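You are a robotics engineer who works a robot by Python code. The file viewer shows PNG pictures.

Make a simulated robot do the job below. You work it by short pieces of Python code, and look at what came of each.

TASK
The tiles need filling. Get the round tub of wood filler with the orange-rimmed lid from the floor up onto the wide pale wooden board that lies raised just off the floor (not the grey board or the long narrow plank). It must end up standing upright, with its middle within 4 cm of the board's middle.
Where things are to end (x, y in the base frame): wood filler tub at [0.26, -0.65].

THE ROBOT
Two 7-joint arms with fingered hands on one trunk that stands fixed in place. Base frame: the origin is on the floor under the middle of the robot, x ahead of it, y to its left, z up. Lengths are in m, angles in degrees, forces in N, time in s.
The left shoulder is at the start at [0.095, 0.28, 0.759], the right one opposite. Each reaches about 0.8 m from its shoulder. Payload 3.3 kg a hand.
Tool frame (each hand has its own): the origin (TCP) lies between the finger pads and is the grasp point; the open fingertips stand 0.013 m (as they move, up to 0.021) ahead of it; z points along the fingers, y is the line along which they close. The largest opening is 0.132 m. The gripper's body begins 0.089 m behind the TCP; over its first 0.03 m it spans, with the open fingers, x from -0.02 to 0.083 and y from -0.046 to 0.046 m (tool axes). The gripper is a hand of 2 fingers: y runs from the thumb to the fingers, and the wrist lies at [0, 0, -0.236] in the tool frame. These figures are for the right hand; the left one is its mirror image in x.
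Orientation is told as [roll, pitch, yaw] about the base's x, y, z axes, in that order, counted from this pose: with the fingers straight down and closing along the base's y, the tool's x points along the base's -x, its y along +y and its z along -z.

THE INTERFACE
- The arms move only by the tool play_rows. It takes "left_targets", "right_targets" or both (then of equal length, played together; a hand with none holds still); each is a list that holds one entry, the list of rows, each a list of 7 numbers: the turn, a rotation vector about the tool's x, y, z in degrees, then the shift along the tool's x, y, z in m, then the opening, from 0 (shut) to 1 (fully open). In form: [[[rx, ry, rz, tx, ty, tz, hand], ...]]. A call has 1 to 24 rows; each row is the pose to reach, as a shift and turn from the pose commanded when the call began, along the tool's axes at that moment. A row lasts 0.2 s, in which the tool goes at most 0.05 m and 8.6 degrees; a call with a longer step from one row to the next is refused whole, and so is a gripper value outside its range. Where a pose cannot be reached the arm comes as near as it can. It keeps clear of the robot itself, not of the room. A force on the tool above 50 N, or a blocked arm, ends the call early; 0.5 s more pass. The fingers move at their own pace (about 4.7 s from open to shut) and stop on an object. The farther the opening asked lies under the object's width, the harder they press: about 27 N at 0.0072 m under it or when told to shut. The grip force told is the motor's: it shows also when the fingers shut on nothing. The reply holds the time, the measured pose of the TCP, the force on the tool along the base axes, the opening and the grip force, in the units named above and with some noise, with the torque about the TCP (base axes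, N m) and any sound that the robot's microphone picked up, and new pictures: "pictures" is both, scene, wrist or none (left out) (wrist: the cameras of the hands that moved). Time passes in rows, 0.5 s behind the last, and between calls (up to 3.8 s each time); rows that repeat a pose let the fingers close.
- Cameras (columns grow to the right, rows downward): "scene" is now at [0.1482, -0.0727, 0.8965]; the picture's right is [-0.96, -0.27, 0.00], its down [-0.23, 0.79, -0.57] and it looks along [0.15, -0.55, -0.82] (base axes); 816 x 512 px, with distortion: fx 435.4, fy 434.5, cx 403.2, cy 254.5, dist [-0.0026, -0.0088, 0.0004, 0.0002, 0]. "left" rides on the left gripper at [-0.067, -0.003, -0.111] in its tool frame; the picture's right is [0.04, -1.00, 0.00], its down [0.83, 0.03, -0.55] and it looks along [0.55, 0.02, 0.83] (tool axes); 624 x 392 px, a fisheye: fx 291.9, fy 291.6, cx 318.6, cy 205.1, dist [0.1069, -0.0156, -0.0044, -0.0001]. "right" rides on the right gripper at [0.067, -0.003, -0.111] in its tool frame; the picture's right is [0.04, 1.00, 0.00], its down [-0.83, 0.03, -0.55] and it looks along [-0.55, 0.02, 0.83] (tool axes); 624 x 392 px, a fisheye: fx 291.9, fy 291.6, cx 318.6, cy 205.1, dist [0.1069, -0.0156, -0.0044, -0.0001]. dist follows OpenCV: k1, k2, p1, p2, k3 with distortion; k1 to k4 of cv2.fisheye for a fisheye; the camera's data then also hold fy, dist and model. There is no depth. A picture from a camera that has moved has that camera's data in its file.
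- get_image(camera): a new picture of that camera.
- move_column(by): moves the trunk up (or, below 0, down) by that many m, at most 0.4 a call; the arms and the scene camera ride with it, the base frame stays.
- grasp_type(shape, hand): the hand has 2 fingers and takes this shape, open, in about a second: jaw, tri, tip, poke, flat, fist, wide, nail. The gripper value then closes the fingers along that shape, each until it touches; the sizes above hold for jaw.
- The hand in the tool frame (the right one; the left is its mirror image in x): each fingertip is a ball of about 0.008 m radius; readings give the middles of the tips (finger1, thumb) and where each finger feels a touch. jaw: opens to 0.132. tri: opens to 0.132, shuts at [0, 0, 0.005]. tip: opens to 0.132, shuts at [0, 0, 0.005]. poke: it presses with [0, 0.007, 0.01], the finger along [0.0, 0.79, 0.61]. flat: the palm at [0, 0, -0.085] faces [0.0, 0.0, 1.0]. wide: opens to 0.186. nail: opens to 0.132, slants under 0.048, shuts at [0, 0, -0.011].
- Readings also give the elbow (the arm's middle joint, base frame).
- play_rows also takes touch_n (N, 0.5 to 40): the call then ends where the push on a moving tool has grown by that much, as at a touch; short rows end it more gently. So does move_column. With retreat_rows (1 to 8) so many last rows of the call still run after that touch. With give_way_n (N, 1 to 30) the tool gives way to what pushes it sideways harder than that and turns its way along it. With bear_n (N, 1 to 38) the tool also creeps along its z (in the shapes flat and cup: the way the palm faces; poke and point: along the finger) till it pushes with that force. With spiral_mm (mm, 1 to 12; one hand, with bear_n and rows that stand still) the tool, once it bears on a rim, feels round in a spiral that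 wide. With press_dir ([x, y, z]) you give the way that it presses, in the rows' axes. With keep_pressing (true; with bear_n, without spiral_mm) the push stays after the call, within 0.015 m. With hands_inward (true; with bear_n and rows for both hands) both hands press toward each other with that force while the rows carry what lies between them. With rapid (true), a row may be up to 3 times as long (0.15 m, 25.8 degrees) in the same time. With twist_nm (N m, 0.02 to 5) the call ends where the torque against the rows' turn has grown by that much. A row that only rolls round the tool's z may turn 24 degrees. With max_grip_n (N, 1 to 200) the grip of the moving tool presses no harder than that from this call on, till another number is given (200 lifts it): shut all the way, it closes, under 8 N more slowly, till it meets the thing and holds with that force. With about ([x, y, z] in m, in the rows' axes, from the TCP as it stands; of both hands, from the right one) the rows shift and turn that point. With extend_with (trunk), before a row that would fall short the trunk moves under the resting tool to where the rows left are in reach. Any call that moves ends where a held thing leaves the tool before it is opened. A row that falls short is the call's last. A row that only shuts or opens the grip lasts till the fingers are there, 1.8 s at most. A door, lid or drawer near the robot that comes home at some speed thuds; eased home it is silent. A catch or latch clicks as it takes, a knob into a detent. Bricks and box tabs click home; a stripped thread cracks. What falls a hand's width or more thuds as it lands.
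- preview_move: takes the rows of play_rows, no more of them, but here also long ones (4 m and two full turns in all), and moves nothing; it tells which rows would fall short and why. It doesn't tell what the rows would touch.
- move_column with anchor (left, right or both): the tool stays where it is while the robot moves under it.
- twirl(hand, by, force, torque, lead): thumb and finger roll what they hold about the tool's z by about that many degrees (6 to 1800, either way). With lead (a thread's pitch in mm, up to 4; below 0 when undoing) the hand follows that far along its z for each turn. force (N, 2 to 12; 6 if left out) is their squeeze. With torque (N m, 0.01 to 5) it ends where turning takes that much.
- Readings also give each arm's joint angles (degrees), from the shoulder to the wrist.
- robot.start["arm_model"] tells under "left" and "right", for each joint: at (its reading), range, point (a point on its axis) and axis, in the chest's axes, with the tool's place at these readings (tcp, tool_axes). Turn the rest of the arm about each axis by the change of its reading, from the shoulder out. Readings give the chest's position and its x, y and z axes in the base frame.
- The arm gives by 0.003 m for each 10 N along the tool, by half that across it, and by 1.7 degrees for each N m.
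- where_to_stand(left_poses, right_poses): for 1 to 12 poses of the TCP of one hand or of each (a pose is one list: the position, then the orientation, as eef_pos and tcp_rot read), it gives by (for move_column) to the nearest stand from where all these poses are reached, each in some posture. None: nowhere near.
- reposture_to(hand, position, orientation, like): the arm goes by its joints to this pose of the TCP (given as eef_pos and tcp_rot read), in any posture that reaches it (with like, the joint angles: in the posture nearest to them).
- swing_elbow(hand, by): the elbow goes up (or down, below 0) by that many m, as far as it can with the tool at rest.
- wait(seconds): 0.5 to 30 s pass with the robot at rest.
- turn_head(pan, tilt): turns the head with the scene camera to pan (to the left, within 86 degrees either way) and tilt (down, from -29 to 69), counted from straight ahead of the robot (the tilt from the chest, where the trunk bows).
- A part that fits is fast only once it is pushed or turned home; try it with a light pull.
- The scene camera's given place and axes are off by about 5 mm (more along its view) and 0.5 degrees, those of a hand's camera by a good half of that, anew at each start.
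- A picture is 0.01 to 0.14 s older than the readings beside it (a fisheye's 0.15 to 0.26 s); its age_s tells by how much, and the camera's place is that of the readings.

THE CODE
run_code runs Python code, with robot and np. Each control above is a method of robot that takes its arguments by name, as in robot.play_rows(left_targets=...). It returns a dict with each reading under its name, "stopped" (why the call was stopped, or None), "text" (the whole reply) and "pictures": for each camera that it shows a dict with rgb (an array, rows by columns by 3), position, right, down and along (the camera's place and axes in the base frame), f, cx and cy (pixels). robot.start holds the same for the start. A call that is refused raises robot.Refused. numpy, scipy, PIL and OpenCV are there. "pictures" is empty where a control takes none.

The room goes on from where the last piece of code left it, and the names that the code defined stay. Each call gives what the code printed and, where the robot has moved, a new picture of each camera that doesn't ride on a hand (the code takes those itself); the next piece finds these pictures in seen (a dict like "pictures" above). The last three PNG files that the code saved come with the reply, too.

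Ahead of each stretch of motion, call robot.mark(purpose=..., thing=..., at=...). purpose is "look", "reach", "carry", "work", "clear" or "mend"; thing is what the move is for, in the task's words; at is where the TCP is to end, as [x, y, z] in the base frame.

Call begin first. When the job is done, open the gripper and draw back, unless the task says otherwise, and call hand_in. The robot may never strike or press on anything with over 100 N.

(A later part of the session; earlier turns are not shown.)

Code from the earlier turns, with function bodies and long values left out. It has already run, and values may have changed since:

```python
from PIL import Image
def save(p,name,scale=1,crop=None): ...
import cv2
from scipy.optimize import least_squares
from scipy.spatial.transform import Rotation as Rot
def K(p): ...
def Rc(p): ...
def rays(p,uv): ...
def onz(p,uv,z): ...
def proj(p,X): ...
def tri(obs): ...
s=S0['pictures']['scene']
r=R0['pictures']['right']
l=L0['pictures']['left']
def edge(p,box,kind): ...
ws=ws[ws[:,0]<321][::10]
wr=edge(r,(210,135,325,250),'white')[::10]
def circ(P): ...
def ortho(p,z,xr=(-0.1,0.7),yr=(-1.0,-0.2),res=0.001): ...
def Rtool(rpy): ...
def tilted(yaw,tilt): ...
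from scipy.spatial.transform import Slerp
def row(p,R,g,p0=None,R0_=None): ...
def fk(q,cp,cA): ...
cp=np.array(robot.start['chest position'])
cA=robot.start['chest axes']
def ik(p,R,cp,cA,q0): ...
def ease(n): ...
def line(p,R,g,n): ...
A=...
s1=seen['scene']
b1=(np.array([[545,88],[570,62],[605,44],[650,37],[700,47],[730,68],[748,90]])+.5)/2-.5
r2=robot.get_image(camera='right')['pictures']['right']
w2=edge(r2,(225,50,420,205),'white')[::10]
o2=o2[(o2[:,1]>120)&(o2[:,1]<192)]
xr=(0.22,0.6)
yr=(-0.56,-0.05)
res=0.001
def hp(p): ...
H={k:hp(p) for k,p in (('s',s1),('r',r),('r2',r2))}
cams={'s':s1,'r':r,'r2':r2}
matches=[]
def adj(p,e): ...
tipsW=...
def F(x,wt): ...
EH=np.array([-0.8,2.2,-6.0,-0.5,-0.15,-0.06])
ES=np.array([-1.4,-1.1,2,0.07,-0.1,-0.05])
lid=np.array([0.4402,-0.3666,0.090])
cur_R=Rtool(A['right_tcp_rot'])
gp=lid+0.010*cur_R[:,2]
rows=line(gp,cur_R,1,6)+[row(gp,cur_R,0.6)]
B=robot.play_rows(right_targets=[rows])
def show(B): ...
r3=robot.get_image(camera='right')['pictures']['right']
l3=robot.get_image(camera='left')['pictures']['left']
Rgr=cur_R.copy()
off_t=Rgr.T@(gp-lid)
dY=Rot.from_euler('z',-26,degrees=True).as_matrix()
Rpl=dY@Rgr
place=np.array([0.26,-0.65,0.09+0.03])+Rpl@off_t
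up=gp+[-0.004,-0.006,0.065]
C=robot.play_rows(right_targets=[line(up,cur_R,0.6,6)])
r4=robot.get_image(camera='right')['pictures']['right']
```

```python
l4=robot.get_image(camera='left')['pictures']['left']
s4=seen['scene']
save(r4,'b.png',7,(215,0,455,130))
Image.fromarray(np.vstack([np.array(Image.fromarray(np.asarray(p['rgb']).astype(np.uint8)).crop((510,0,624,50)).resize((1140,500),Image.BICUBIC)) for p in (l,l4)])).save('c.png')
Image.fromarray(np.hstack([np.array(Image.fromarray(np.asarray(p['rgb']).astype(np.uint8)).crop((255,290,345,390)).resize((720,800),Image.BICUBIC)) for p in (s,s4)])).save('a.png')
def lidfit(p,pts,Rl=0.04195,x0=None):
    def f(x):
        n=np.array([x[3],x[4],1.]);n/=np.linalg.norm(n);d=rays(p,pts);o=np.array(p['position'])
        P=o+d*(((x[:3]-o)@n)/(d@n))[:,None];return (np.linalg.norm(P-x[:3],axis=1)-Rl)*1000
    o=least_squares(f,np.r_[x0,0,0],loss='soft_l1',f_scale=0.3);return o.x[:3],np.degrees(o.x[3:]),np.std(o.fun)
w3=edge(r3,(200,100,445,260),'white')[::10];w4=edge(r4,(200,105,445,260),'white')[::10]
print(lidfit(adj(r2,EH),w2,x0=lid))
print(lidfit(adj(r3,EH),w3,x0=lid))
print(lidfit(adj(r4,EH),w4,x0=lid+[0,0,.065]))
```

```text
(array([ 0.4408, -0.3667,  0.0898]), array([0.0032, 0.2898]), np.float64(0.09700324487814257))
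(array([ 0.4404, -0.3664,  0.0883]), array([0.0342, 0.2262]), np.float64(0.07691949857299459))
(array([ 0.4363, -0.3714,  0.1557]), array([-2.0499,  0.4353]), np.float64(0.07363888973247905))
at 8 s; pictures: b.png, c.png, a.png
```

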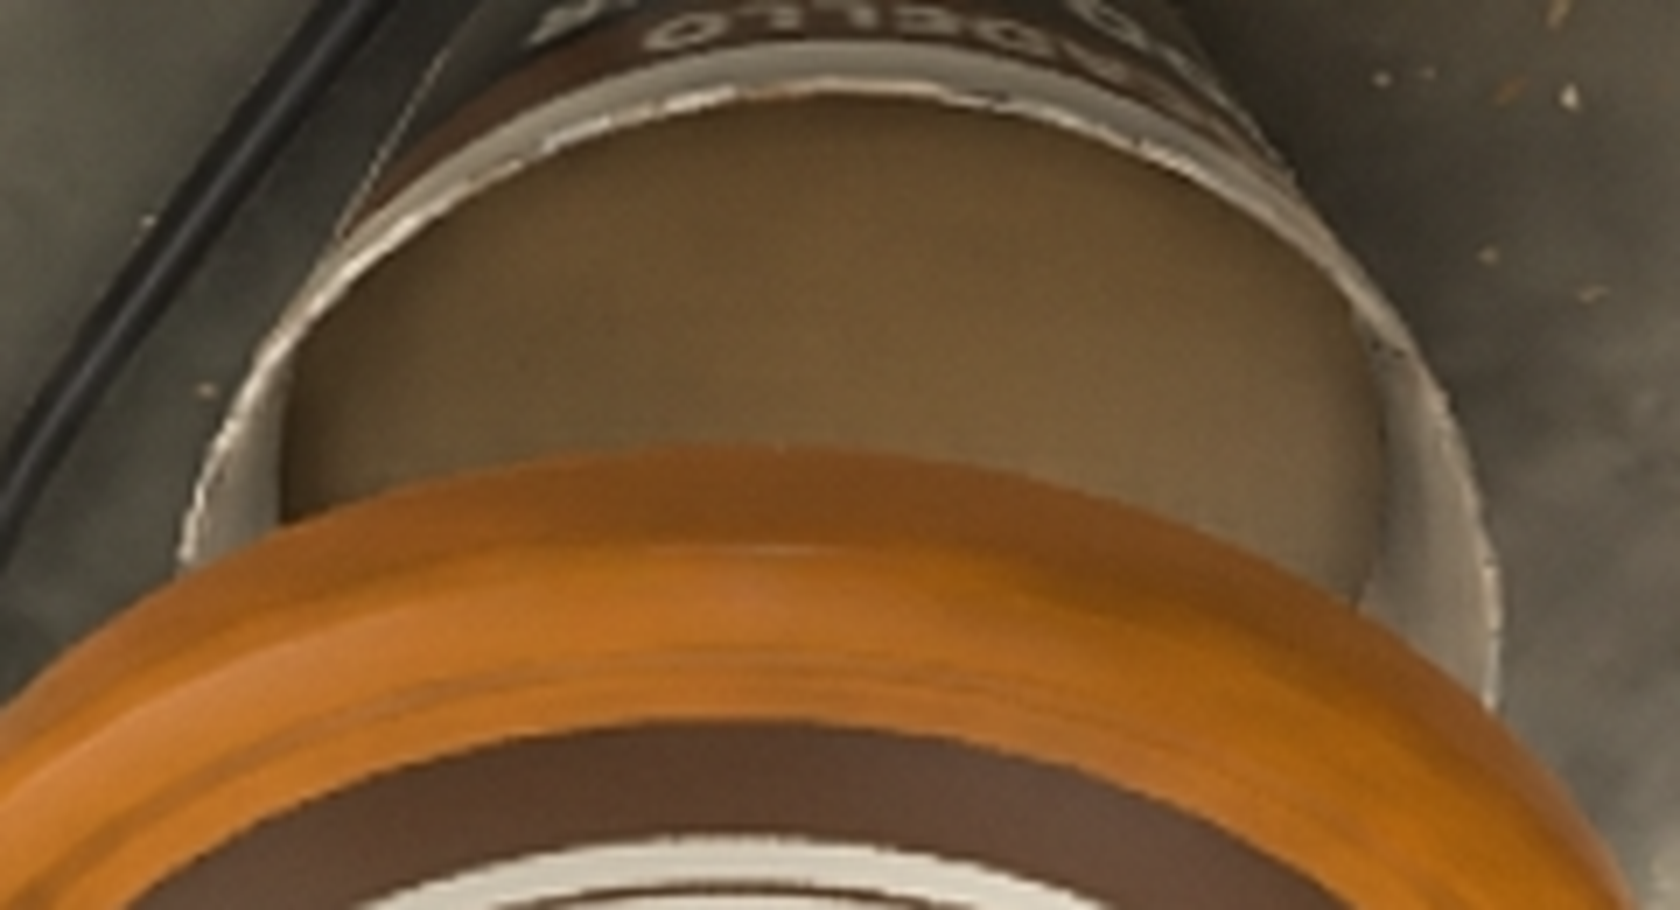

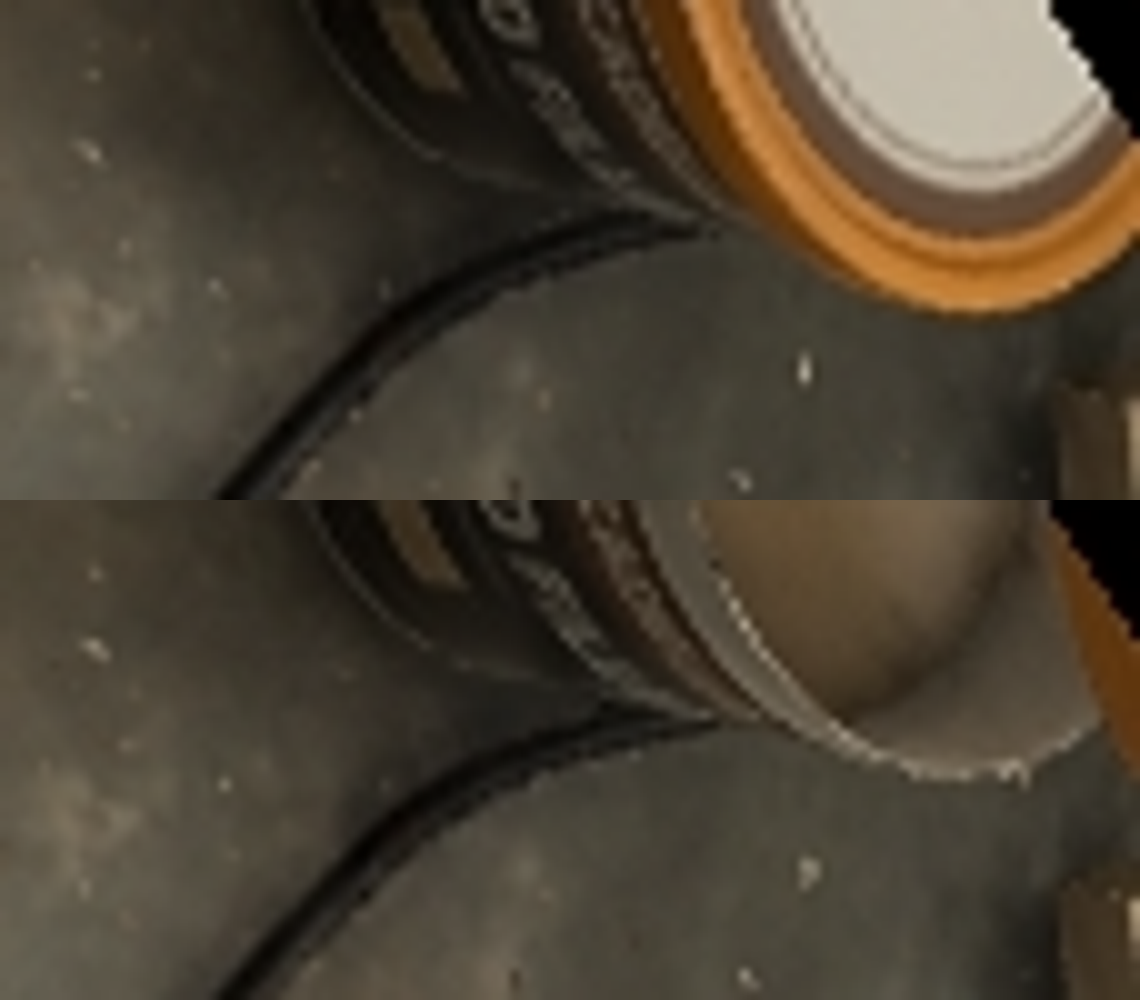

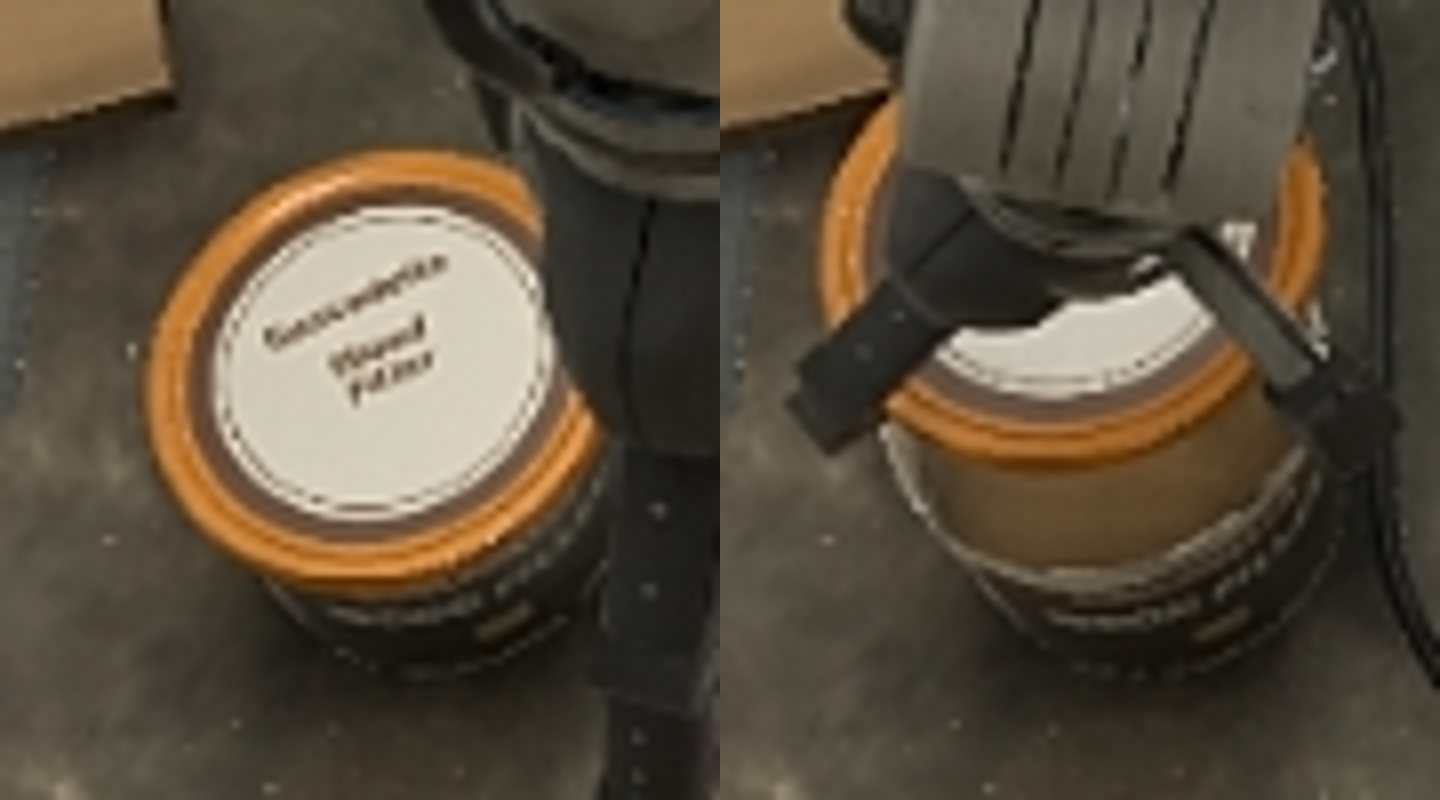

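```python
m4=(np.array([[187,550],[203,485],[235,415],[280,340],[335,280],[400,228],[480,178],[570,135],[680,101],[780,88],[870,86],[970,100],[1070,122],[1160,156],[1250,210],[1330,275],[1400,348],[1450,425],[1480,510],[1494,600],[1492,690]])+.5)/7-.5+[215,0]
for z in (0.082,0.085,0.087,0.089,0.091):
    print(z,circ(onz(adj(r4,EH),m4,z)))
ms=(np.array([[888,440],[900,480],[930,522],[980,556],[1040,572],[1100,573],[1160,559],[1220,527],[1270,488],[1298,452]])-[720,0]+.5)/8-.5+[255,290]
for z in (0.082,0.085,0.087,0.089,0.091):
    print(z,circ(onz(adj(s4,ES),ms,z)),circ(onz(adj(s,ES),ws,z)))
# the same letters on the wall before and after
def oncyl(p,uv,c,rf):
    d=rays(p,uv)[0];o=np.array(p['position']);t=np.linspace(0.05,0.4,7000);P=o+t[:,None]*d
    i=np.argmax(np.hypot(P[:,0]-c[0],P[:,1]-c[1])<rf(P[:,2]));return P[i]
rf=lambda z:0.0483+(0.055-0.0483)*z/0.087
print(oncyl(adj(r2,EH),(140+803/5-.4,286/5-.4),lid,rf),oncyl(adj(r3,EH),(575/2-.25,125/2-.25),lid,rf),oncyl(adj(r4,EH),(215+677/7-.43,37/7-.43),lid,rf))
print(tri([(adj(r2,EH),(140+803/5-.4,286/5-.4)),(adj(r3,EH),(575/2-.25,125/2-.25))]))
print('lid lower edge',oncyl(adj(r2,EH),(140+915/5-.4,292/5-.4),[0.4408,-0.3667],lambda z:0.058+0*z),oncyl(adj(r3,EH),(645/2,132/2),[0.4404,-0.3664],lambda z:0.058+0*z))
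print('lid upper edge',oncyl(adj(r2,EH),(140+915/5-.4,336/5-.4),[0.4408,-0.3667],lambda z:0.0575+0*z))
```

```text
0.082 [ 0.4448 -0.3686  0.0568  0.0001]
0.085 [ 0.4428 -0.3677  0.0557  0.0001]
0.087 [ 0.4414 -0.3671  0.0549  0.0001]
0.089 [ 0.4401 -0.3665  0.0541  0.0001]
0.091 [ 0.4387 -0.3659  0.0533  0.0001]
0.082 [ 0.4421 -0.3694  0.056   0.0004] [ 0.4428 -0.3699  0.0424  0.0002]
0.085 [ 0.4411 -0.3683  0.0558  0.0004] [ 0.4418 -0.3688  0.0423  0.0002]
0.087 [ 0.4403 -0.3676  0.0556  0.0004] [ 0.441  -0.3681  0.0422  0.0002]
0.089 [ 0.4396 -0.3668  0.0555  0.0004] [ 0.4403 -0.3673  0.0421  0.0002]
0.091 [ 0.4389 -0.3661  0.0554  0.0004] [ 0.4396 -0.3666  0.0419  0.0002]
[ 0.3882 -0.3526  0.0721] [ 0.3885 -0.3528  0.0683] [ 0.3879 -0.3533  0.0737]
(array([ 0.395 , -0.3582,  0.0542]), [array([-0.4, -1. ]), array([0.7, 1.4])])
lid lower edge [ 0.3896 -0.3395  0.0828] [ 0.3891 -0.3393  0.081 ]
lid upper edge [ 0.3901 -0.3397  0.0911]
at 8 s; pictures: none, as the robot has not moved
```

```python
mouth=np.array([0.4404,-0.3666,0.0895])
c4,t4,_=lidfit(adj(r4,EH),w4,x0=lid+[0,0,.065])
def level(t):
    n=np.r_[np.radians(t-np.array([0.02,0.25])),1];n/=np.linalg.norm(n);return Rot.from_rotvec(np.cross(n,[0,0,1])).as_matrix()
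cur_p=np.array(C['right_eef_pos']);cur_R=Rtool(C['right_tcp_rot'])
dR=level(t4);Rl=dR@cur_R
seat=mouth+dR@(cur_p-c4)
robot.mark(purpose='mend',thing='lid of the wood filler tub',at=[float(v) for v in seat])
tgt=seat+[0,0,0.012]
D=robot.play_rows(right_targets=[line(tgt,Rl,0.6,7)]);cur_p=tgt.copy();cur_R=Rl.copy()
print(tgt);show(D)
r5=robot.get_image(camera='right')['pictures']['right'];save(r5,'r5.png',2)
w5=edge(r5,(200,105,445,260),'white')[::10]
c5,t5,e5=lidfit(adj(r5,EH),w5,x0=lid+[0,0,.012]);print(c5,t5,e5)
l5=robot.get_image(camera='left')['pictures']['left'];save(l5,'l5.png',10,(510,0,624,50))
```

```text
[ 0.4428 -0.3693  0.0906]
None 
time_s: 9.5
right_eef_pos: [0.4437, -0.3693, 0.0914]
right_tcp_rot: [-0.6, -20.2, -29.5]
right_ft_force: [0.2, 1.0, 0.1]
right_moment: [0.04, -0.03, 0.0]
right_opening: 0.1062
right_grasp_force: 26.8
right_shape: jaw
right_fingertips: [[0.0, 0.0593, 0.005], [0.0003, -0.0622, 0.0052]]
right_touch: [[-0.0003, 0.057, -0.0048], [0.0003, -0.0577, -0.0064]]
right_joint angles: [56.0, 29.6, -90.4, 52.0, -19.6, -31.7, 35.9]
right_elbow: [0.2469, -0.4025, 0.54]
right joints allow a turn about the tool's z of: [290.0, -250.0]
chest position: [0.0807, -0.001, 0.7657]
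[ 0.441  -0.3659  0.101 ] [-0.4774 -0.0204] 0.07245514704730494
at 10 s; pictures: scene, r5.png, l5.png
```

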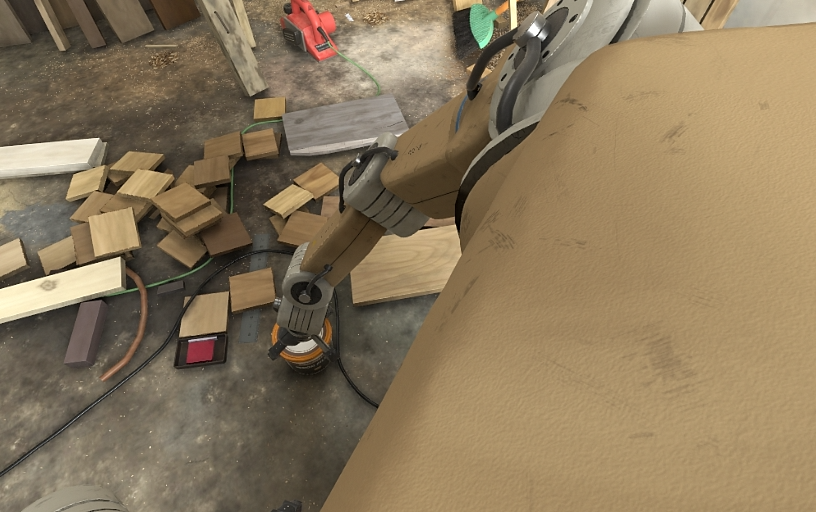

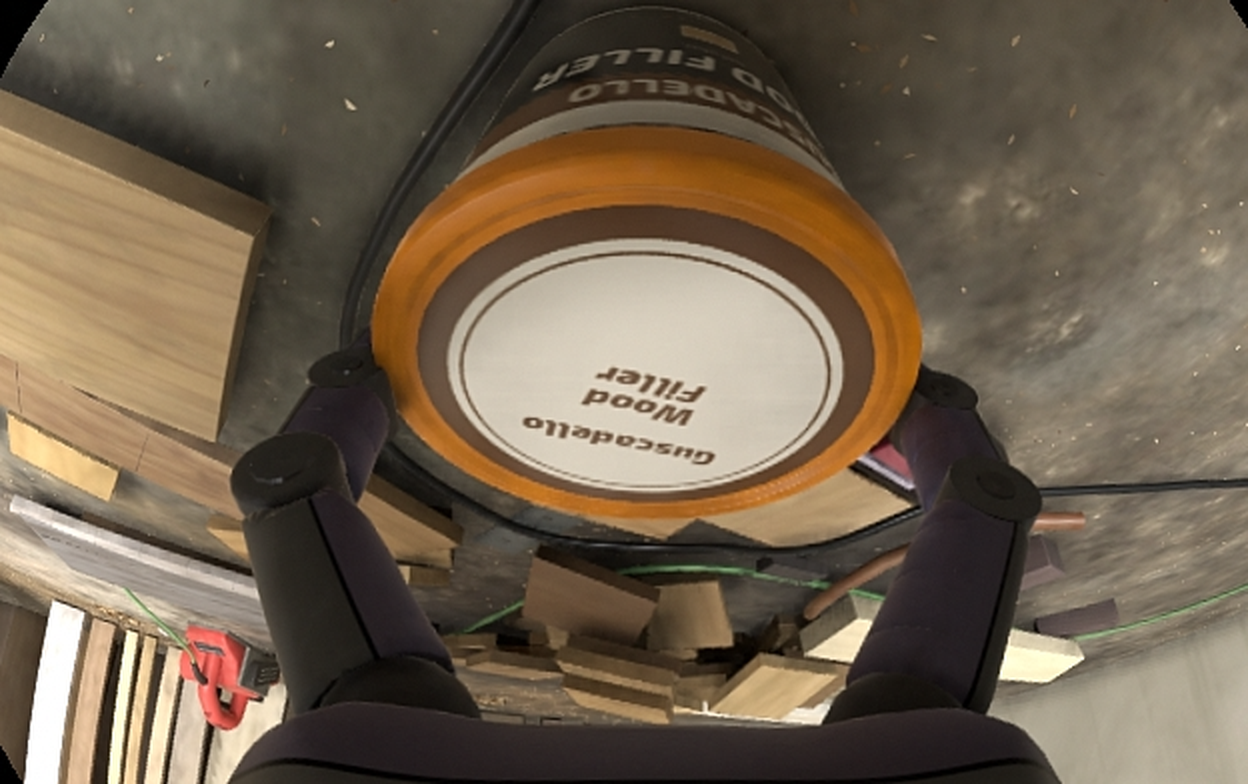

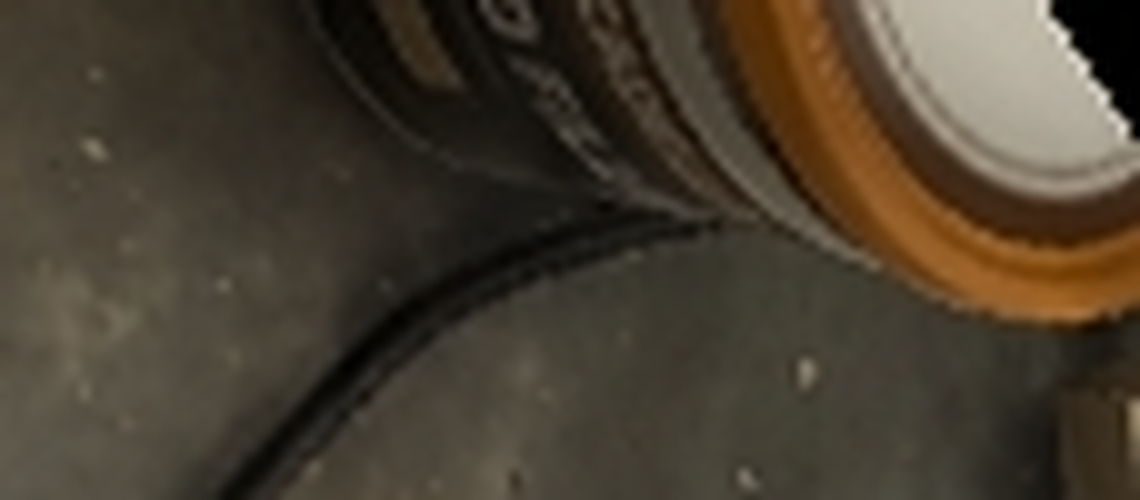

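```python
dn=[float(v) for v in cur_R.T@np.array([0,0,-1.])]
robot.mark(purpose='mend',thing='lid of the wood filler tub',at=[float(v) for v in seat])
t2=cur_p+[-0.0005,-0.0005,-0.001]
E=robot.play_rows(right_targets=[[row(t2,cur_R,0.6)]*10],bear_n=18,press_dir=dn)
show(E)
r6=robot.get_image(camera='right')['pictures']['right'];save(r6,'r6.png',2)
w6=edge(r6,(200,105,445,270),'white')[::10]
c6,t6,e6=lidfit(adj(r6,EH),w6,x0=lid);print(c6,t6,e6)
l6=robot.get_image(camera='left')['pictures']['left']
def lcmp(*ps): Image.fromarray(np.vstack([np.array(Image.fromarray(np.asarray(p['rgb']).astype(np.uint8)).crop((510,0,624,40)).resize((1140,400),Image.BICUBIC)) for p in ps])).save('c.png')
lcmp(l,l6)
```

```text
None 
time_s: 11.7
right_eef_pos: [0.4434, -0.3699, 0.0756]
right_tcp_rot: [-1.1, -20.5, -29.5]
right_ft_force: [-2.9, 0.5, 17.5]
right_mean force: [-1.12, 0.91, 13.51]
right_moment: [-0.02, 0.06, 0.01]
right_opening: 0.1051
right_grasp_force: 27.1
right_shape: jaw
right_fingertips: [[0.0001, 0.0584, 0.0047], [-0.0001, -0.0623, 0.0046]]
right_touch: [[-0.0004, 0.0574, -0.0052], [0.0003, -0.0581, -0.0171]]
right_joint angles: [54.9, 25.0, -90.7, 42.5, -17.6, -27.5, 33.9]
right_elbow: [0.2465, -0.3779, 0.531]
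right joints allow a turn about the tool's z of: [360.0, -250.0]
chest position: [0.0788, 0.0005, 0.7658]
heard: snap
[ 0.4408 -0.3647  0.0885] [-0.1034 -0.0538] 0.07383023409590185
at 12 s; pictures: scene, r6.png, c.png
```

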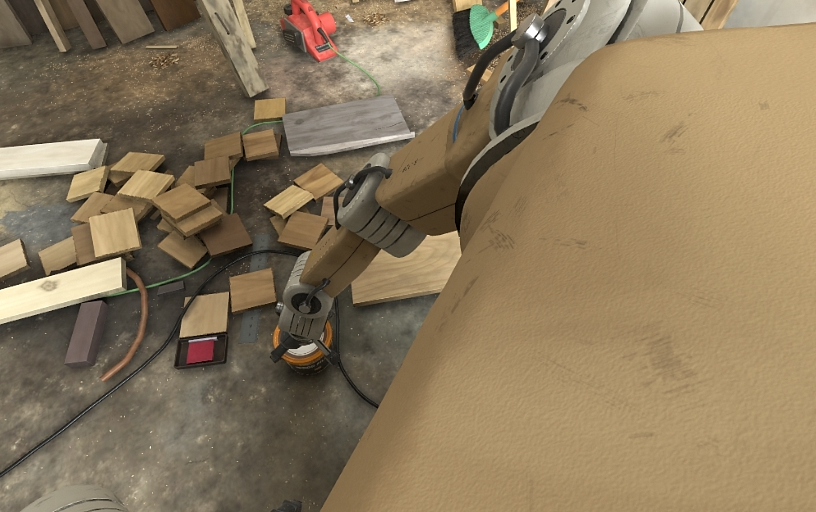

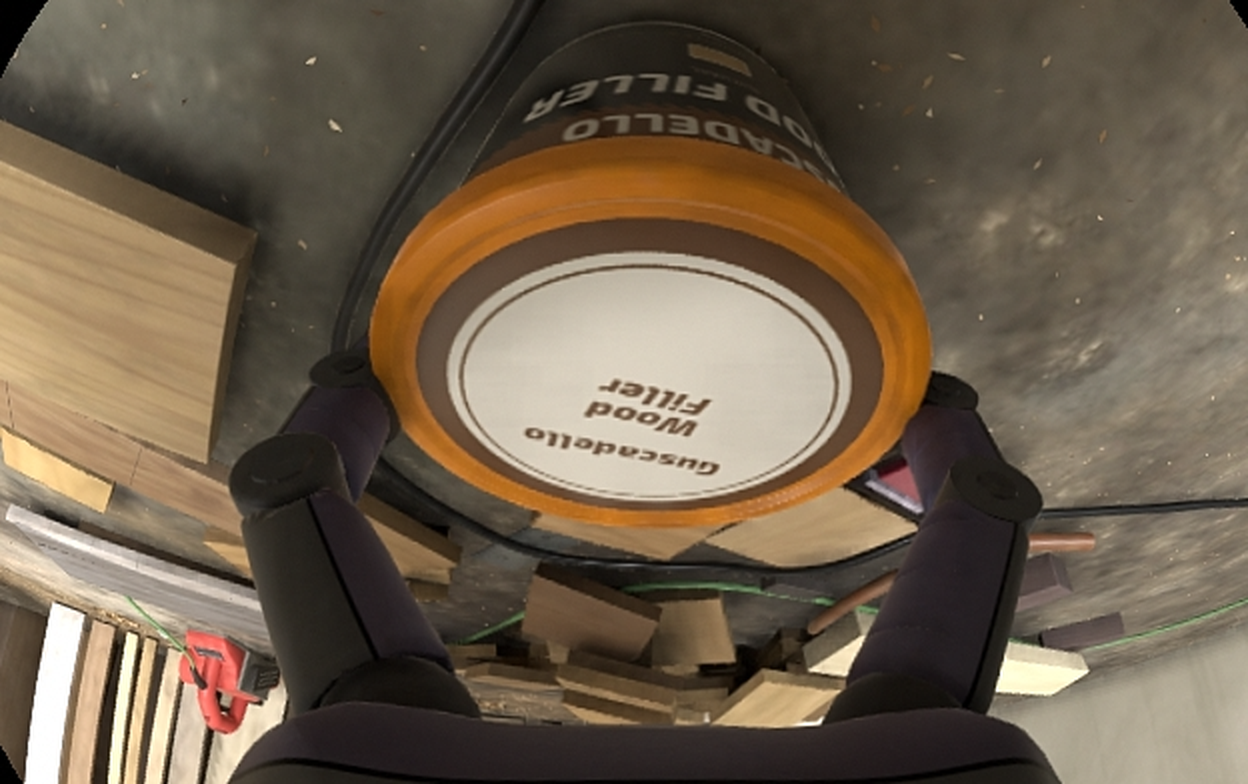

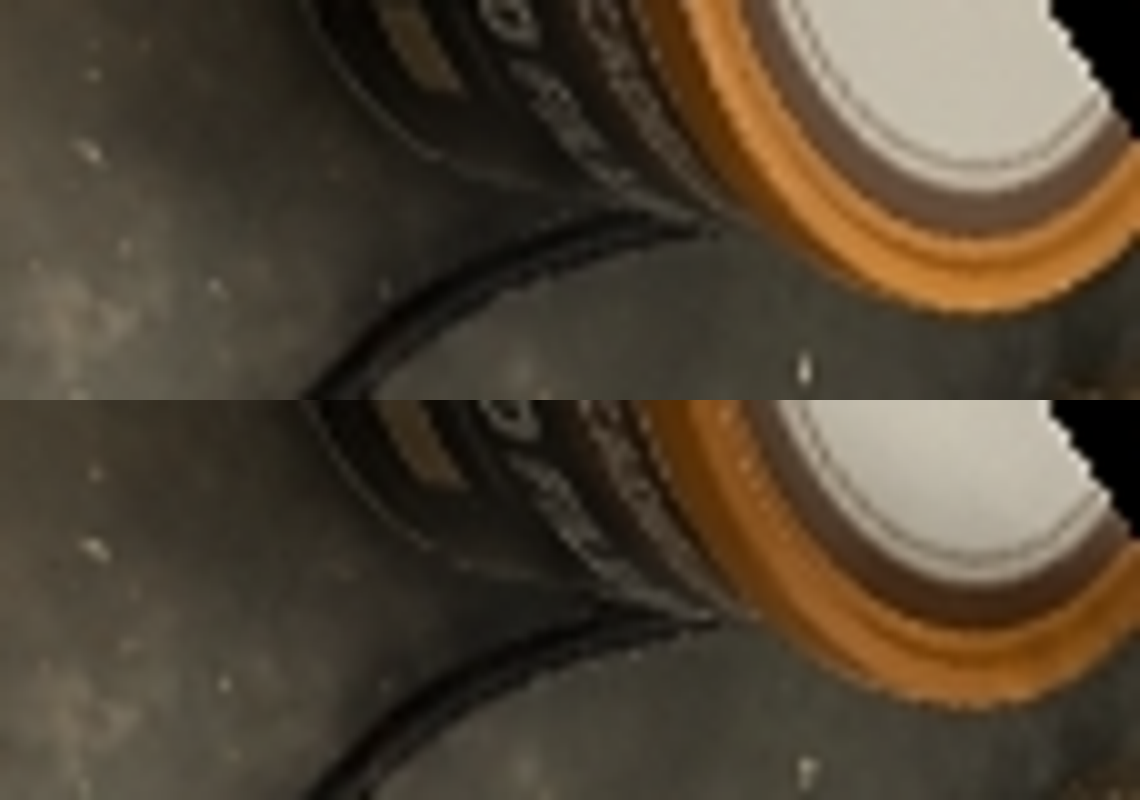

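```python
def toolpt(p,Rd,uv,xp):
    P0=np.array(Rd['right_eef_pos']);R=Rtool(Rd['right_tcp_rot']);q=adj(p,EH)
    o=R.T@(q['position']-P0);d=R.T@rays(q,(uv[0]/2-.25,uv[1]/2-.25))[0];return o+d*(xp-o[0])/d[0]
for xp in (0.008,0.010):
    print(xp)
    for uv in [(319,366),(305,452),(962,390),(987,481)]: print(' open',toolpt(r,robot.start,uv,xp))
    for uv in [(342,365),(284,458),(942,389),(1003,488)]: print(' shut',toolpt(r3,B,uv,xp))
# overlay of a capsule model
def overlay(p,Rd,chain,name):
    P0=np.array(Rd['right_eef_pos']);R=Rtool(Rd['right_tcp_rot']);q=adj(p,EH)
    im=np.array(Image.fromarray((255*(np.asarray(p['rgb'])/255.)**0.6).astype(np.uint8)).resize((624*3,392*3),Image.LANCZOS))
    for sg in (1,-1):
        for y,z,rad in chain:
            X=P0+R@np.array([0,sg*y-0.0015,z]);d=X-q['position'];d/=np.linalg.norm(d);a=np.cross(d,[0,0,1]);a/=np.linalg.norm(a);b=np.cross(d,a)
            t=np.linspace(0,2*np.pi,40);uv=(proj(q,X+rad*(np.outer(np.cos(t),a)+np.outer(np.sin(t),b)))+.5)*3
            cv2.polylines(im,[uv.astype(np.int32)],True,(0,255,0),1)
    Image.fromarray(im[400:,300:1650]).save(name)
chain=[(0.0612,0.005,0.008),(0.0648,-0.017,0.008),(0.065,-0.045,0.009),(0.036,-0.088,0.011)]
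overlay(r4,C,chain,'b.png')
```

```text
0.008
 open [ 0.008  -0.07   -0.0154]
 open [ 0.008  -0.0587 -0.0445]
 open [ 0.008   0.0704 -0.0149]
 open [ 0.008   0.0603 -0.0459]
 shut [ 0.008  -0.0649 -0.0117]
 shut [ 0.008 -0.062 -0.044]
 shut [ 0.008   0.0664 -0.0132]
 shut [ 0.008   0.0638 -0.0463]
0.01
 open [ 0.01   -0.0678 -0.0188]
 open [ 0.01   -0.0568 -0.0469]
 open [ 0.01    0.068  -0.0183]
 open [ 0.01    0.0582 -0.0483]
 shut [ 0.01   -0.0628 -0.0152]
 shut [ 0.01   -0.06   -0.0463]
 shut [ 0.01    0.0641 -0.0166]
 shut [ 0.01    0.0616 -0.0486]
at 12 s; pictures: b.png
```

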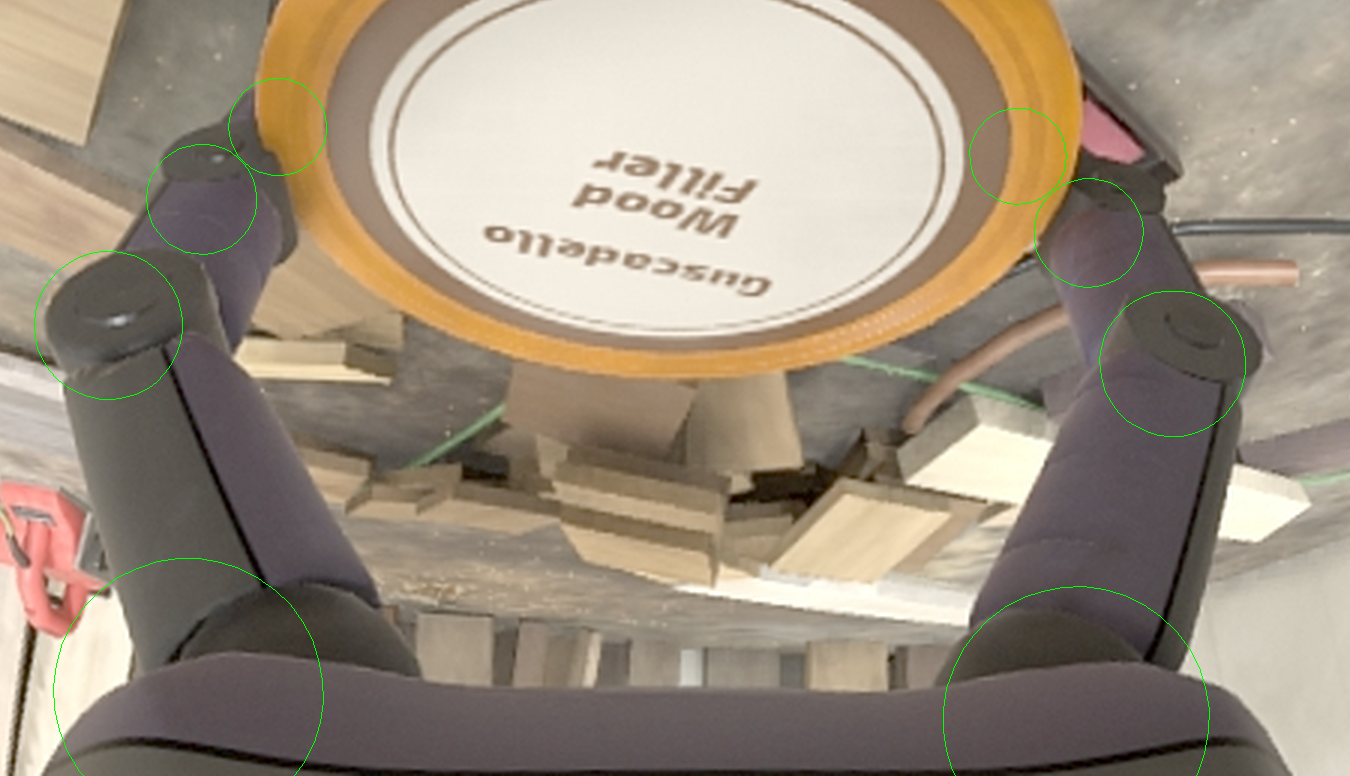

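```python
def fingers(ytip):
    u=(0.074-ytip)/(0.074-0.0612)
    ch=np.array([(ytip,0.005,0.008),(0.069-0.0045*u,-0.016,0.0083),(0.0585+0.0035*u,-0.046,0.009),(0.033,-0.088,0.0105)])
    pts=np.vstack([ch[i]+(ch[i+1]-ch[i])*np.linspace(0,1,15)[:,None] for i in range(3)])
    P=np.c_[np.zeros(len(pts)),pts[:,0],pts[:,1],pts[:,2]]
    palm=np.array([(x,y,-0.085,0) for x in np.linspace(-.022,.022,7) for y in (0,.02,.04)])
    return np.vstack([P,palm])
def lidclear(p,R,ytip,c=(0,0)):
    F_=fingers(ytip);F_=np.vstack([F_,F_*[1,-1,1,1]]);W=p+F_[:,:3]@R.T
    dr=np.hypot(W[:,0]-c[0],W[:,1]-c[1])-0.058;dz=np.abs(W[:,2]-0.0855)-0.005
    d=np.where((dr<0)&(dz<0),np.maximum(dr,dz),np.hypot(np.maximum(dr,0),np.maximum(dz,0)))
    return (d-F_[:,3]).min()
print('tilt / tip z', (0.065,0.06,0.055,0.05,0.045,0.04))
for tilt in (25,30,35,40,45,50,55,60):
    R=Rtool(tilted(0,tilt))
    print(tilt,[(round(1000*lidclear(np.array([0,0,z])-0.005*R[:,2],R,rf(z)+0.007),1).item(),round(1000*lidclear(np.array([0,0,z])-0.005*R[:,2],R,0.074),1).item()) for z in (0.065,0.06,0.055,0.05,0.045,0.04)])
cur_p=np.array(E['right_eef_pos']);cur_R=Rtool(E['right_tcp_rot'])
print(robot.preview_move(right_targets=[[[0,0,0,0,0,0,0.6]]])['text'], cur_p+np.array(E['right_fingertips'])@cur_R.T)
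for tilt,z in ((35,0.05),(40,0.055),(45,0.055),(50,0.058),(55,0.06)):
    P=[([0.438,-0.365,z],-28),([0.438,-0.365,z+0.06],-28),([0.26,-0.65,z+0.06],-56),([0.26,-0.65,z+0.02],-56)]
    w=robot.preview_move(right_targets=[[row(p,Rtool(tilted(y,tilt)),1) for p,y in P]])
    print(tilt,w['text'])
    for dz in (0,-0.045):
        for p,y in (P[0],P[-1]):
            q,e,er=ik(np.array(p),Rtool(tilted(y,tilt)),cp+[0,0,dz],cA,np.array(E['right_joint angles']));print('   ',dz,np.round(q),round(e,1),round(er,1))
```

```text
tilt / tip z (0.065, 0.06, 0.055, 0.05, 0.045, 0.04)
25 [(-2.5, 0.7), (-1.7, -0.8), (-1.8, -2.1), (-1.7, -3.4), (-1.6, -4.6), (-3.9, -7.0)]
30 [(-2.2, 0.8), (-1.4, -0.5), (-1.3, -1.6), (-1.0, -2.6), (-1.2, -4.2), (-3.3, -6.0)]
35 [(-1.9, 1.0), (-1.0, 0.0), (-0.7, -0.9), (-0.1, -1.5), (-0.5, -3.2), (-2.2, -4.6)]
40 [(-1.4, 1.4), (-0.5, 0.7), (0.1, 0.2), (1.1, -0.6), (0.6, -1.7), (-0.5, -2.4)]
45 [(-0.8, 1.9), (0.2, 1.6), (1.2, 1.6), (2.5, 0.8), (2.4, 0.4), (2.2, 0.4)]
50 [(-0.1, 2.7), (1.1, 2.7), (2.4, 2.7), (4.2, 2.9), (5.0, 2.9), (5.1, 2.9)]
55 [(0.7, 3.6), (2.1, 3.6), (4.0, 3.9), (6.3, 4.8), (7.4, 5.0), (7.8, 5.9)]
60 [(1.6, 4.2), (3.5, 4.5), (5.9, 5.5), (8.7, 6.7), (9.9, 7.8), (11.2, 9.5)]
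every row is in reach
right fingertips at the last pose, as now bent (base frame): [[0.473, -0.32, 0.066], [0.413, -0.424, 0.068]] [[ 0.4738 -0.3201  0.0701]
 [ 0.4138 -0.4248  0.0724]]
35 right hand would fall short: row 4 (row 4: the arm is stretched; short by 0.007 m and 0.0 degrees; no clear posture reaches the last pose from here; with extend_with the robot looks for a place from which the rows are in reach)
right fingertips at the last pose, as now bent (base frame): [[0.309, -0.62, 0.061], [0.209, -0.687, 0.061]]
    0 [  46.    9. -105.   14.    5.  -23.   38.] 0.0 0.0
    0 [  36.   31. -147.   11.    5.  -15.  110.] 3.1 0.3
    -0.045 [  51.   29. -102.   56.    6.  -43.   32.] 0.0 0.0
    -0.045 [ 31.  54. -90.  52.  12. -26.  51.] 0.0 0.0
40 right hand would fall short: row 4 (row 4: the arm is stretched; short by 0.005 m and 0.0 degrees; no clear posture reaches the last pose from here; with extend_with the robot looks for a place from which the rows are in reach)
right fingertips at the last pose, as now bent (base frame): [[0.309, -0.62, 0.066], [0.21, -0.687, 0.066]]
    0 [  47.    6. -131.   12.    0.  -28.   66.] 0.6 0.1
    0 [  35.   29. -147.   11.    2.  -21.  111.] 2.1 0.3
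    -0.045 [  50.   27. -107.   55.   14.  -47.   31.] 0.0 0.0
    -0.045 [ 30.  53. -92.  52.  18. -32.  50.] 0.0 0.0
45 right hand would fall short: row 1, 4 (row 1: the arm is stretched; short by 0.004 m and 4.0 degrees; no clear posture reaches the last pose from here; with extend_with the robot looks for a place from which the rows are in reach)
right fingertips at the last pose, as now bent (base frame): [[0.309, -0.62, 0.067], [0.21, -0.687, 0.067]]
    0 [  46.    5. -137.   12.    0.  -32.   71.] 6.4 1.3
    0 [  34.   27. -144.   12.    0.  -27.  109.] 6.9 1.1
    -0.045 [  49.   23. -111.   49.   21.  -49.   31.] 0.0 0.0
    -0.045 [ 28.  49. -94.  48.  23. -36.  50.] 0.0 0.0
50 right hand would fall short: row 1, 4 (row 1: the arm is stretched; short by 0.005 m and 7.0 degrees; no clear posture reaches the last pose from here; with extend_with the robot looks for a place from which the rows are in reach)
right fingertips at the last pose, as now bent (base frame): [[0.309, -0.62, 0.07], [0.21, -0.688, 0.07]]
    0 [  45.    4. -141.   12.    0.  -37.   75.] 10.7 2.5
    0 [  33.   27. -139.   12.    0.  -32.  105.] 10.3 2.1
    -0.045 [  46.   20. -115.   42.   27.  -50.   32.] 0.0 0.0
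    -0.045 [ 27.  44. -96.  42.  28. -40.  50.] 0.0 0.0
55 right hand would fall short: row 1, 4 (row 1: the arm is stretched; short by 0.006 m and 12.0 degrees; no clear posture reaches the last pose from here; with extend_with the robot looks for a place from which the rows are in reach)
right fingertips at the last pose, as now bent (base frame): [[0.31, -0.621, 0.072], [0.21, -0.688, 0.072]]
    0 [  44.    4. -143.   12.    0.  -41.   77.] 15.9 4.2
    0 [  32.   26. -136.   12.    0.  -36.  102.] 15.1 3.5
    -0.045 [  43.   14. -119.   31.   30.  -51.   35.] 0.0 0.0
    -0.045 [ 26.  39. -98.  33.  31. -42.  51.] 0.0 0.0
at 12 s; pictures: scene
```

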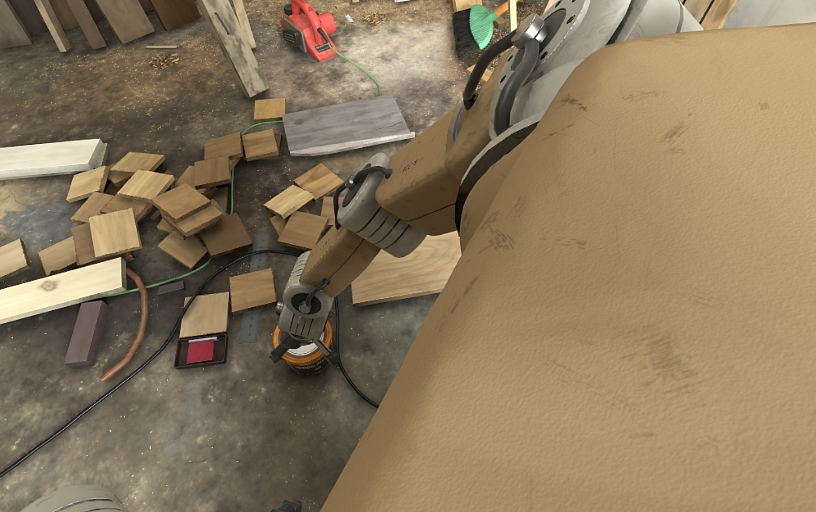

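```python
tub=np.array([0.4408,-0.3655])
TILT=51;Y1=-22;Y2=-52
Rg=Rtool(tilted(Y1,TILT));Rp=Rtool(tilted(Y2,TILT))
hdir=np.array([np.cos(np.radians(Y1)),np.sin(np.radians(Y1)),0])
gp=np.r_[tub,0.052]-0.005*Rg[:,2]
hi_p=gp-0.025*hdir+[0,0,0.045+0.008]
cur_p=np.array(E['right_eef_pos'])+[-0.0005,0,-0.0042];cur_R=Rl.copy()
u=cur_p+[0,0,0.0038]
rows=[row(u,cur_R,0.85),row(u,cur_R,1)]
sl=Slerp([0,1],Rot.from_matrix([cur_R,Rg]))
for a in ease(7):
    p=u+(hi_p-u)*a;R=sl(min(a,1)).as_matrix();rows.append(row(p,R,1));print(round(lidclear(p,R,0.074,tub)*1000,1),end=' ')
print([round(lidclear(hi_p-[0,0,d],Rg,0.074,tub)*1000,1).item() for d in np.linspace(0,0.045,7)])
w=robot.preview_move(right_targets=[rows]);print(w['text'])
if 'every row is in reach' in w['text']:
    robot.mark(purpose='reach',thing='wood filler tub',at=[float(v) for v in gp])
    G=robot.play_rows(right_targets=[rows]);print(hi_p);show(G)
    if G['stopped'] is None and 'heard' not in G['text'] and np.linalg.norm(np.array(G['right_eef_pos'])-hi_p)<0.004:
        H_=robot.move_column(by=-0.045);print(H_['text'])
    r7=robot.get_image(camera='right')['pictures']['right'];save(r7,'r7.png',2)
```

```text
-0.3 1.3 3.8 7.0 11.1 15.2 16.8 [16.8, 13.3, 12.1, 12.1, 12.4, 13.5, 15.0]
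every row is in reach
right fingertips at the last pose, as now bent (base frame): [[0.439, -0.302, 0.105], [0.394, -0.413, 0.105]]
[ 0.414  -0.3547  0.1081]
None 
time_s: 14.4
right_eef_pos: [0.4139, -0.3548, 0.1075]
right_tcp_rot: [-0.1, -50.9, -21.6]
right_ft_force: [0.1, 0.0, 0.4]
right_moment: [0.0, -0.05, 0.01]
right_opening: 0.1309
right_grasp_force: 0.1
right_shape: jaw
right_fingertips: [[0.0001, 0.0742, 0.0047], [0.0001, -0.0762, 0.0041]]
right_joint angles: [44.7, 22.8, -120.5, 48.8, 39.0, -51.4, 22.9]
right_elbow: [0.193, -0.371, 0.4996]
right joints allow a turn about the tool's z of: [250.0, -230.0]
chest position: [0.0798, -0.0013, 0.7655]
time_s: 15.5
left_eef_pos: [0.2826, -0.0077, 0.2623]
left_tcp_rot: [-0.2, -0.1, 0.1]
left_ft_force: [0.3, 0.5, -0.5]
left_moment: [0.01, -0.01, 0.01]
left_opening: 0.1319
left_grasp_force: 0.2
left_shape: jaw
left_fingertips: [[-0.0001, 0.0739, 0.0048], [-0.0002, -0.0744, 0.0051]]
left_joint angles: [91.3, -15.5, -103.7, 92.0, -83.6, -23.5, -71.0]
left_elbow: [0.354, 0.1785, 0.5965]
right_eef_pos: [0.4136, -0.3535, 0.0639]
right_tcp_rot: [-0.4, -50.9, -21.6]
right_ft_force: [0.2, 0.0, 0.1]
right_moment: [0.0, -0.01, 0.0]
right_opening: 0.1309
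right_grasp_force: 0.1
right_shape: jaw
right_fingertips: [[0.0001, 0.0742, 0.0047], [0.0001, -0.0762, 0.0041]]
right_joint angles: [29.1, 20.4, -75.1, 48.1, 48.3, -27.1, -16.9]
right_elbow: [0.135, -0.3548, 0.4337]
trunk travel left (down, up): [-0.003, 0.758]
chest position: [0.0918, -0.0006, 0.7191]
chest axes: [[0.9032, 0.0006, -0.4293], [0.0, 1.0, 0.0014], [0.4293, -0.0013, 0.9032]]
head pan, tilt: [-74.1, 55.3]
at 16 s; pictures: scene, r7.png
```

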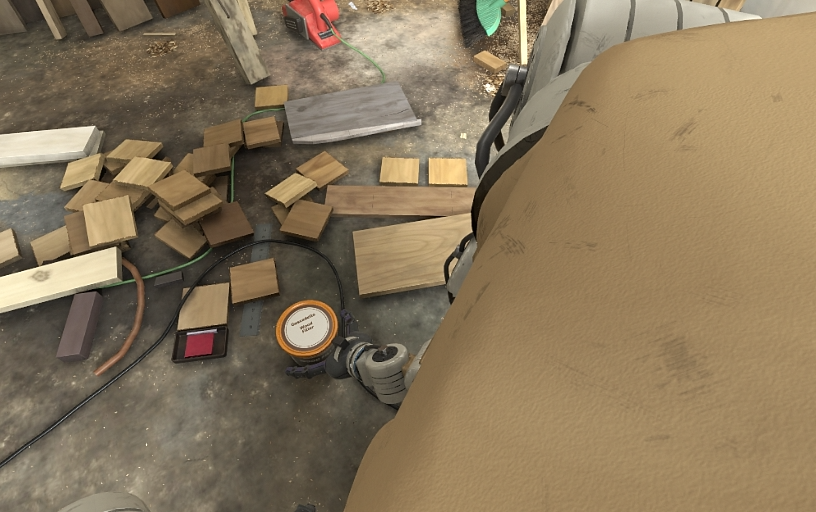

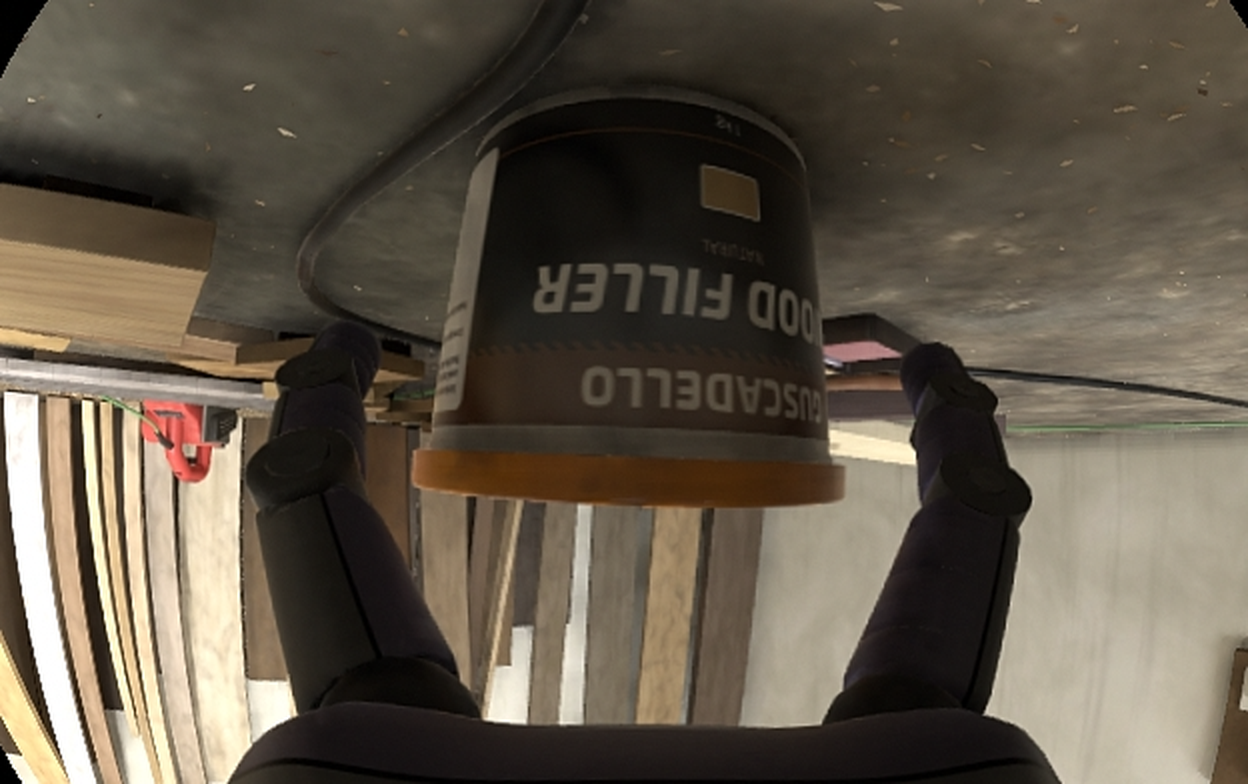

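```python
s7=seen['scene']
b7=(np.array([[480,147],[497,122],[530,103],[580,90],[640,86],[700,93],[750,110],[785,135],[803,160]])+.5)/2-.5
print('bottom',circ(onz(adj(r7,EH),b7,0.001)))
w7=edge(s7,(270,295,345,360),'white')[::10];print('scene',circ(onz(adj(s7,ES),w7,0.0898)))
q=adj(r7,EH);d=rays(q,[(412/2-.25,470/2),(845/2-.25,482/2)]);dh=d[:,:2]/np.linalg.norm(d[:,:2],axis=1)[:,None]
m=dh.sum(0);m/=np.linalg.norm(m);ha=np.arccos(dh[0]@m);cc=q['position'][:2]+m*0.058/np.sin(ha);print('from lid sides',cc,q['position'])
print(oncyl(q,(315,229),cc,lambda z:0.058+0*z),oncyl(q,(315,252.3),cc,lambda z:0.058+0*z))
print('board corner',tri([(adj(r7,EH),(104,135.3)),(adj(r4,EH),(160.3,74.3)),(adj(r3,EH),(117.7,128)),(adj(r,EH),(188,149))]))
cur_p=np.array(H_['right_eef_pos']);cur_R=Rtool(H_['right_tcp_rot'])
place=np.array([0.26,-0.65,0.052+0.03])-0.005*Rp[:,2]
w=robot.preview_move(right_targets=[[row(gp,Rg,1),row(gp+[0,0,0.06],Rg,1),row(place+[0,0,0.03],Rp,1),row(place-[0,0,0.008],Rp,1),row(place-0.05*Rp[:,2],Rp,1),row(place-0.06*Rp[:,2]+[0,0,0.10],Rp,1)]]);print(w['text'])
```

```text
bottom [ 0.4405 -0.3668  0.0488  0.0002]
scene [ 0.4406 -0.3661  0.042   0.0002]
from lid sides [ 0.4395 -0.3662] [ 0.2881 -0.307   0.0844]
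[ 0.3856 -0.3449  0.0839] [ 0.3857 -0.3446  0.0923]
board corner (array([ 0.3835, -0.4891,  0.031 ]), [array([ 0.7, -1.5]), array([ 0.2, -0.6]), array([-2. ,  1.7]), array([0.3, 0.3])])
every row is in reach
right fingertips at the last pose, as now bent (base frame): [[0.289, -0.569, 0.218], [0.171, -0.66, 0.218]]
at 16 s; pictures: scene
```

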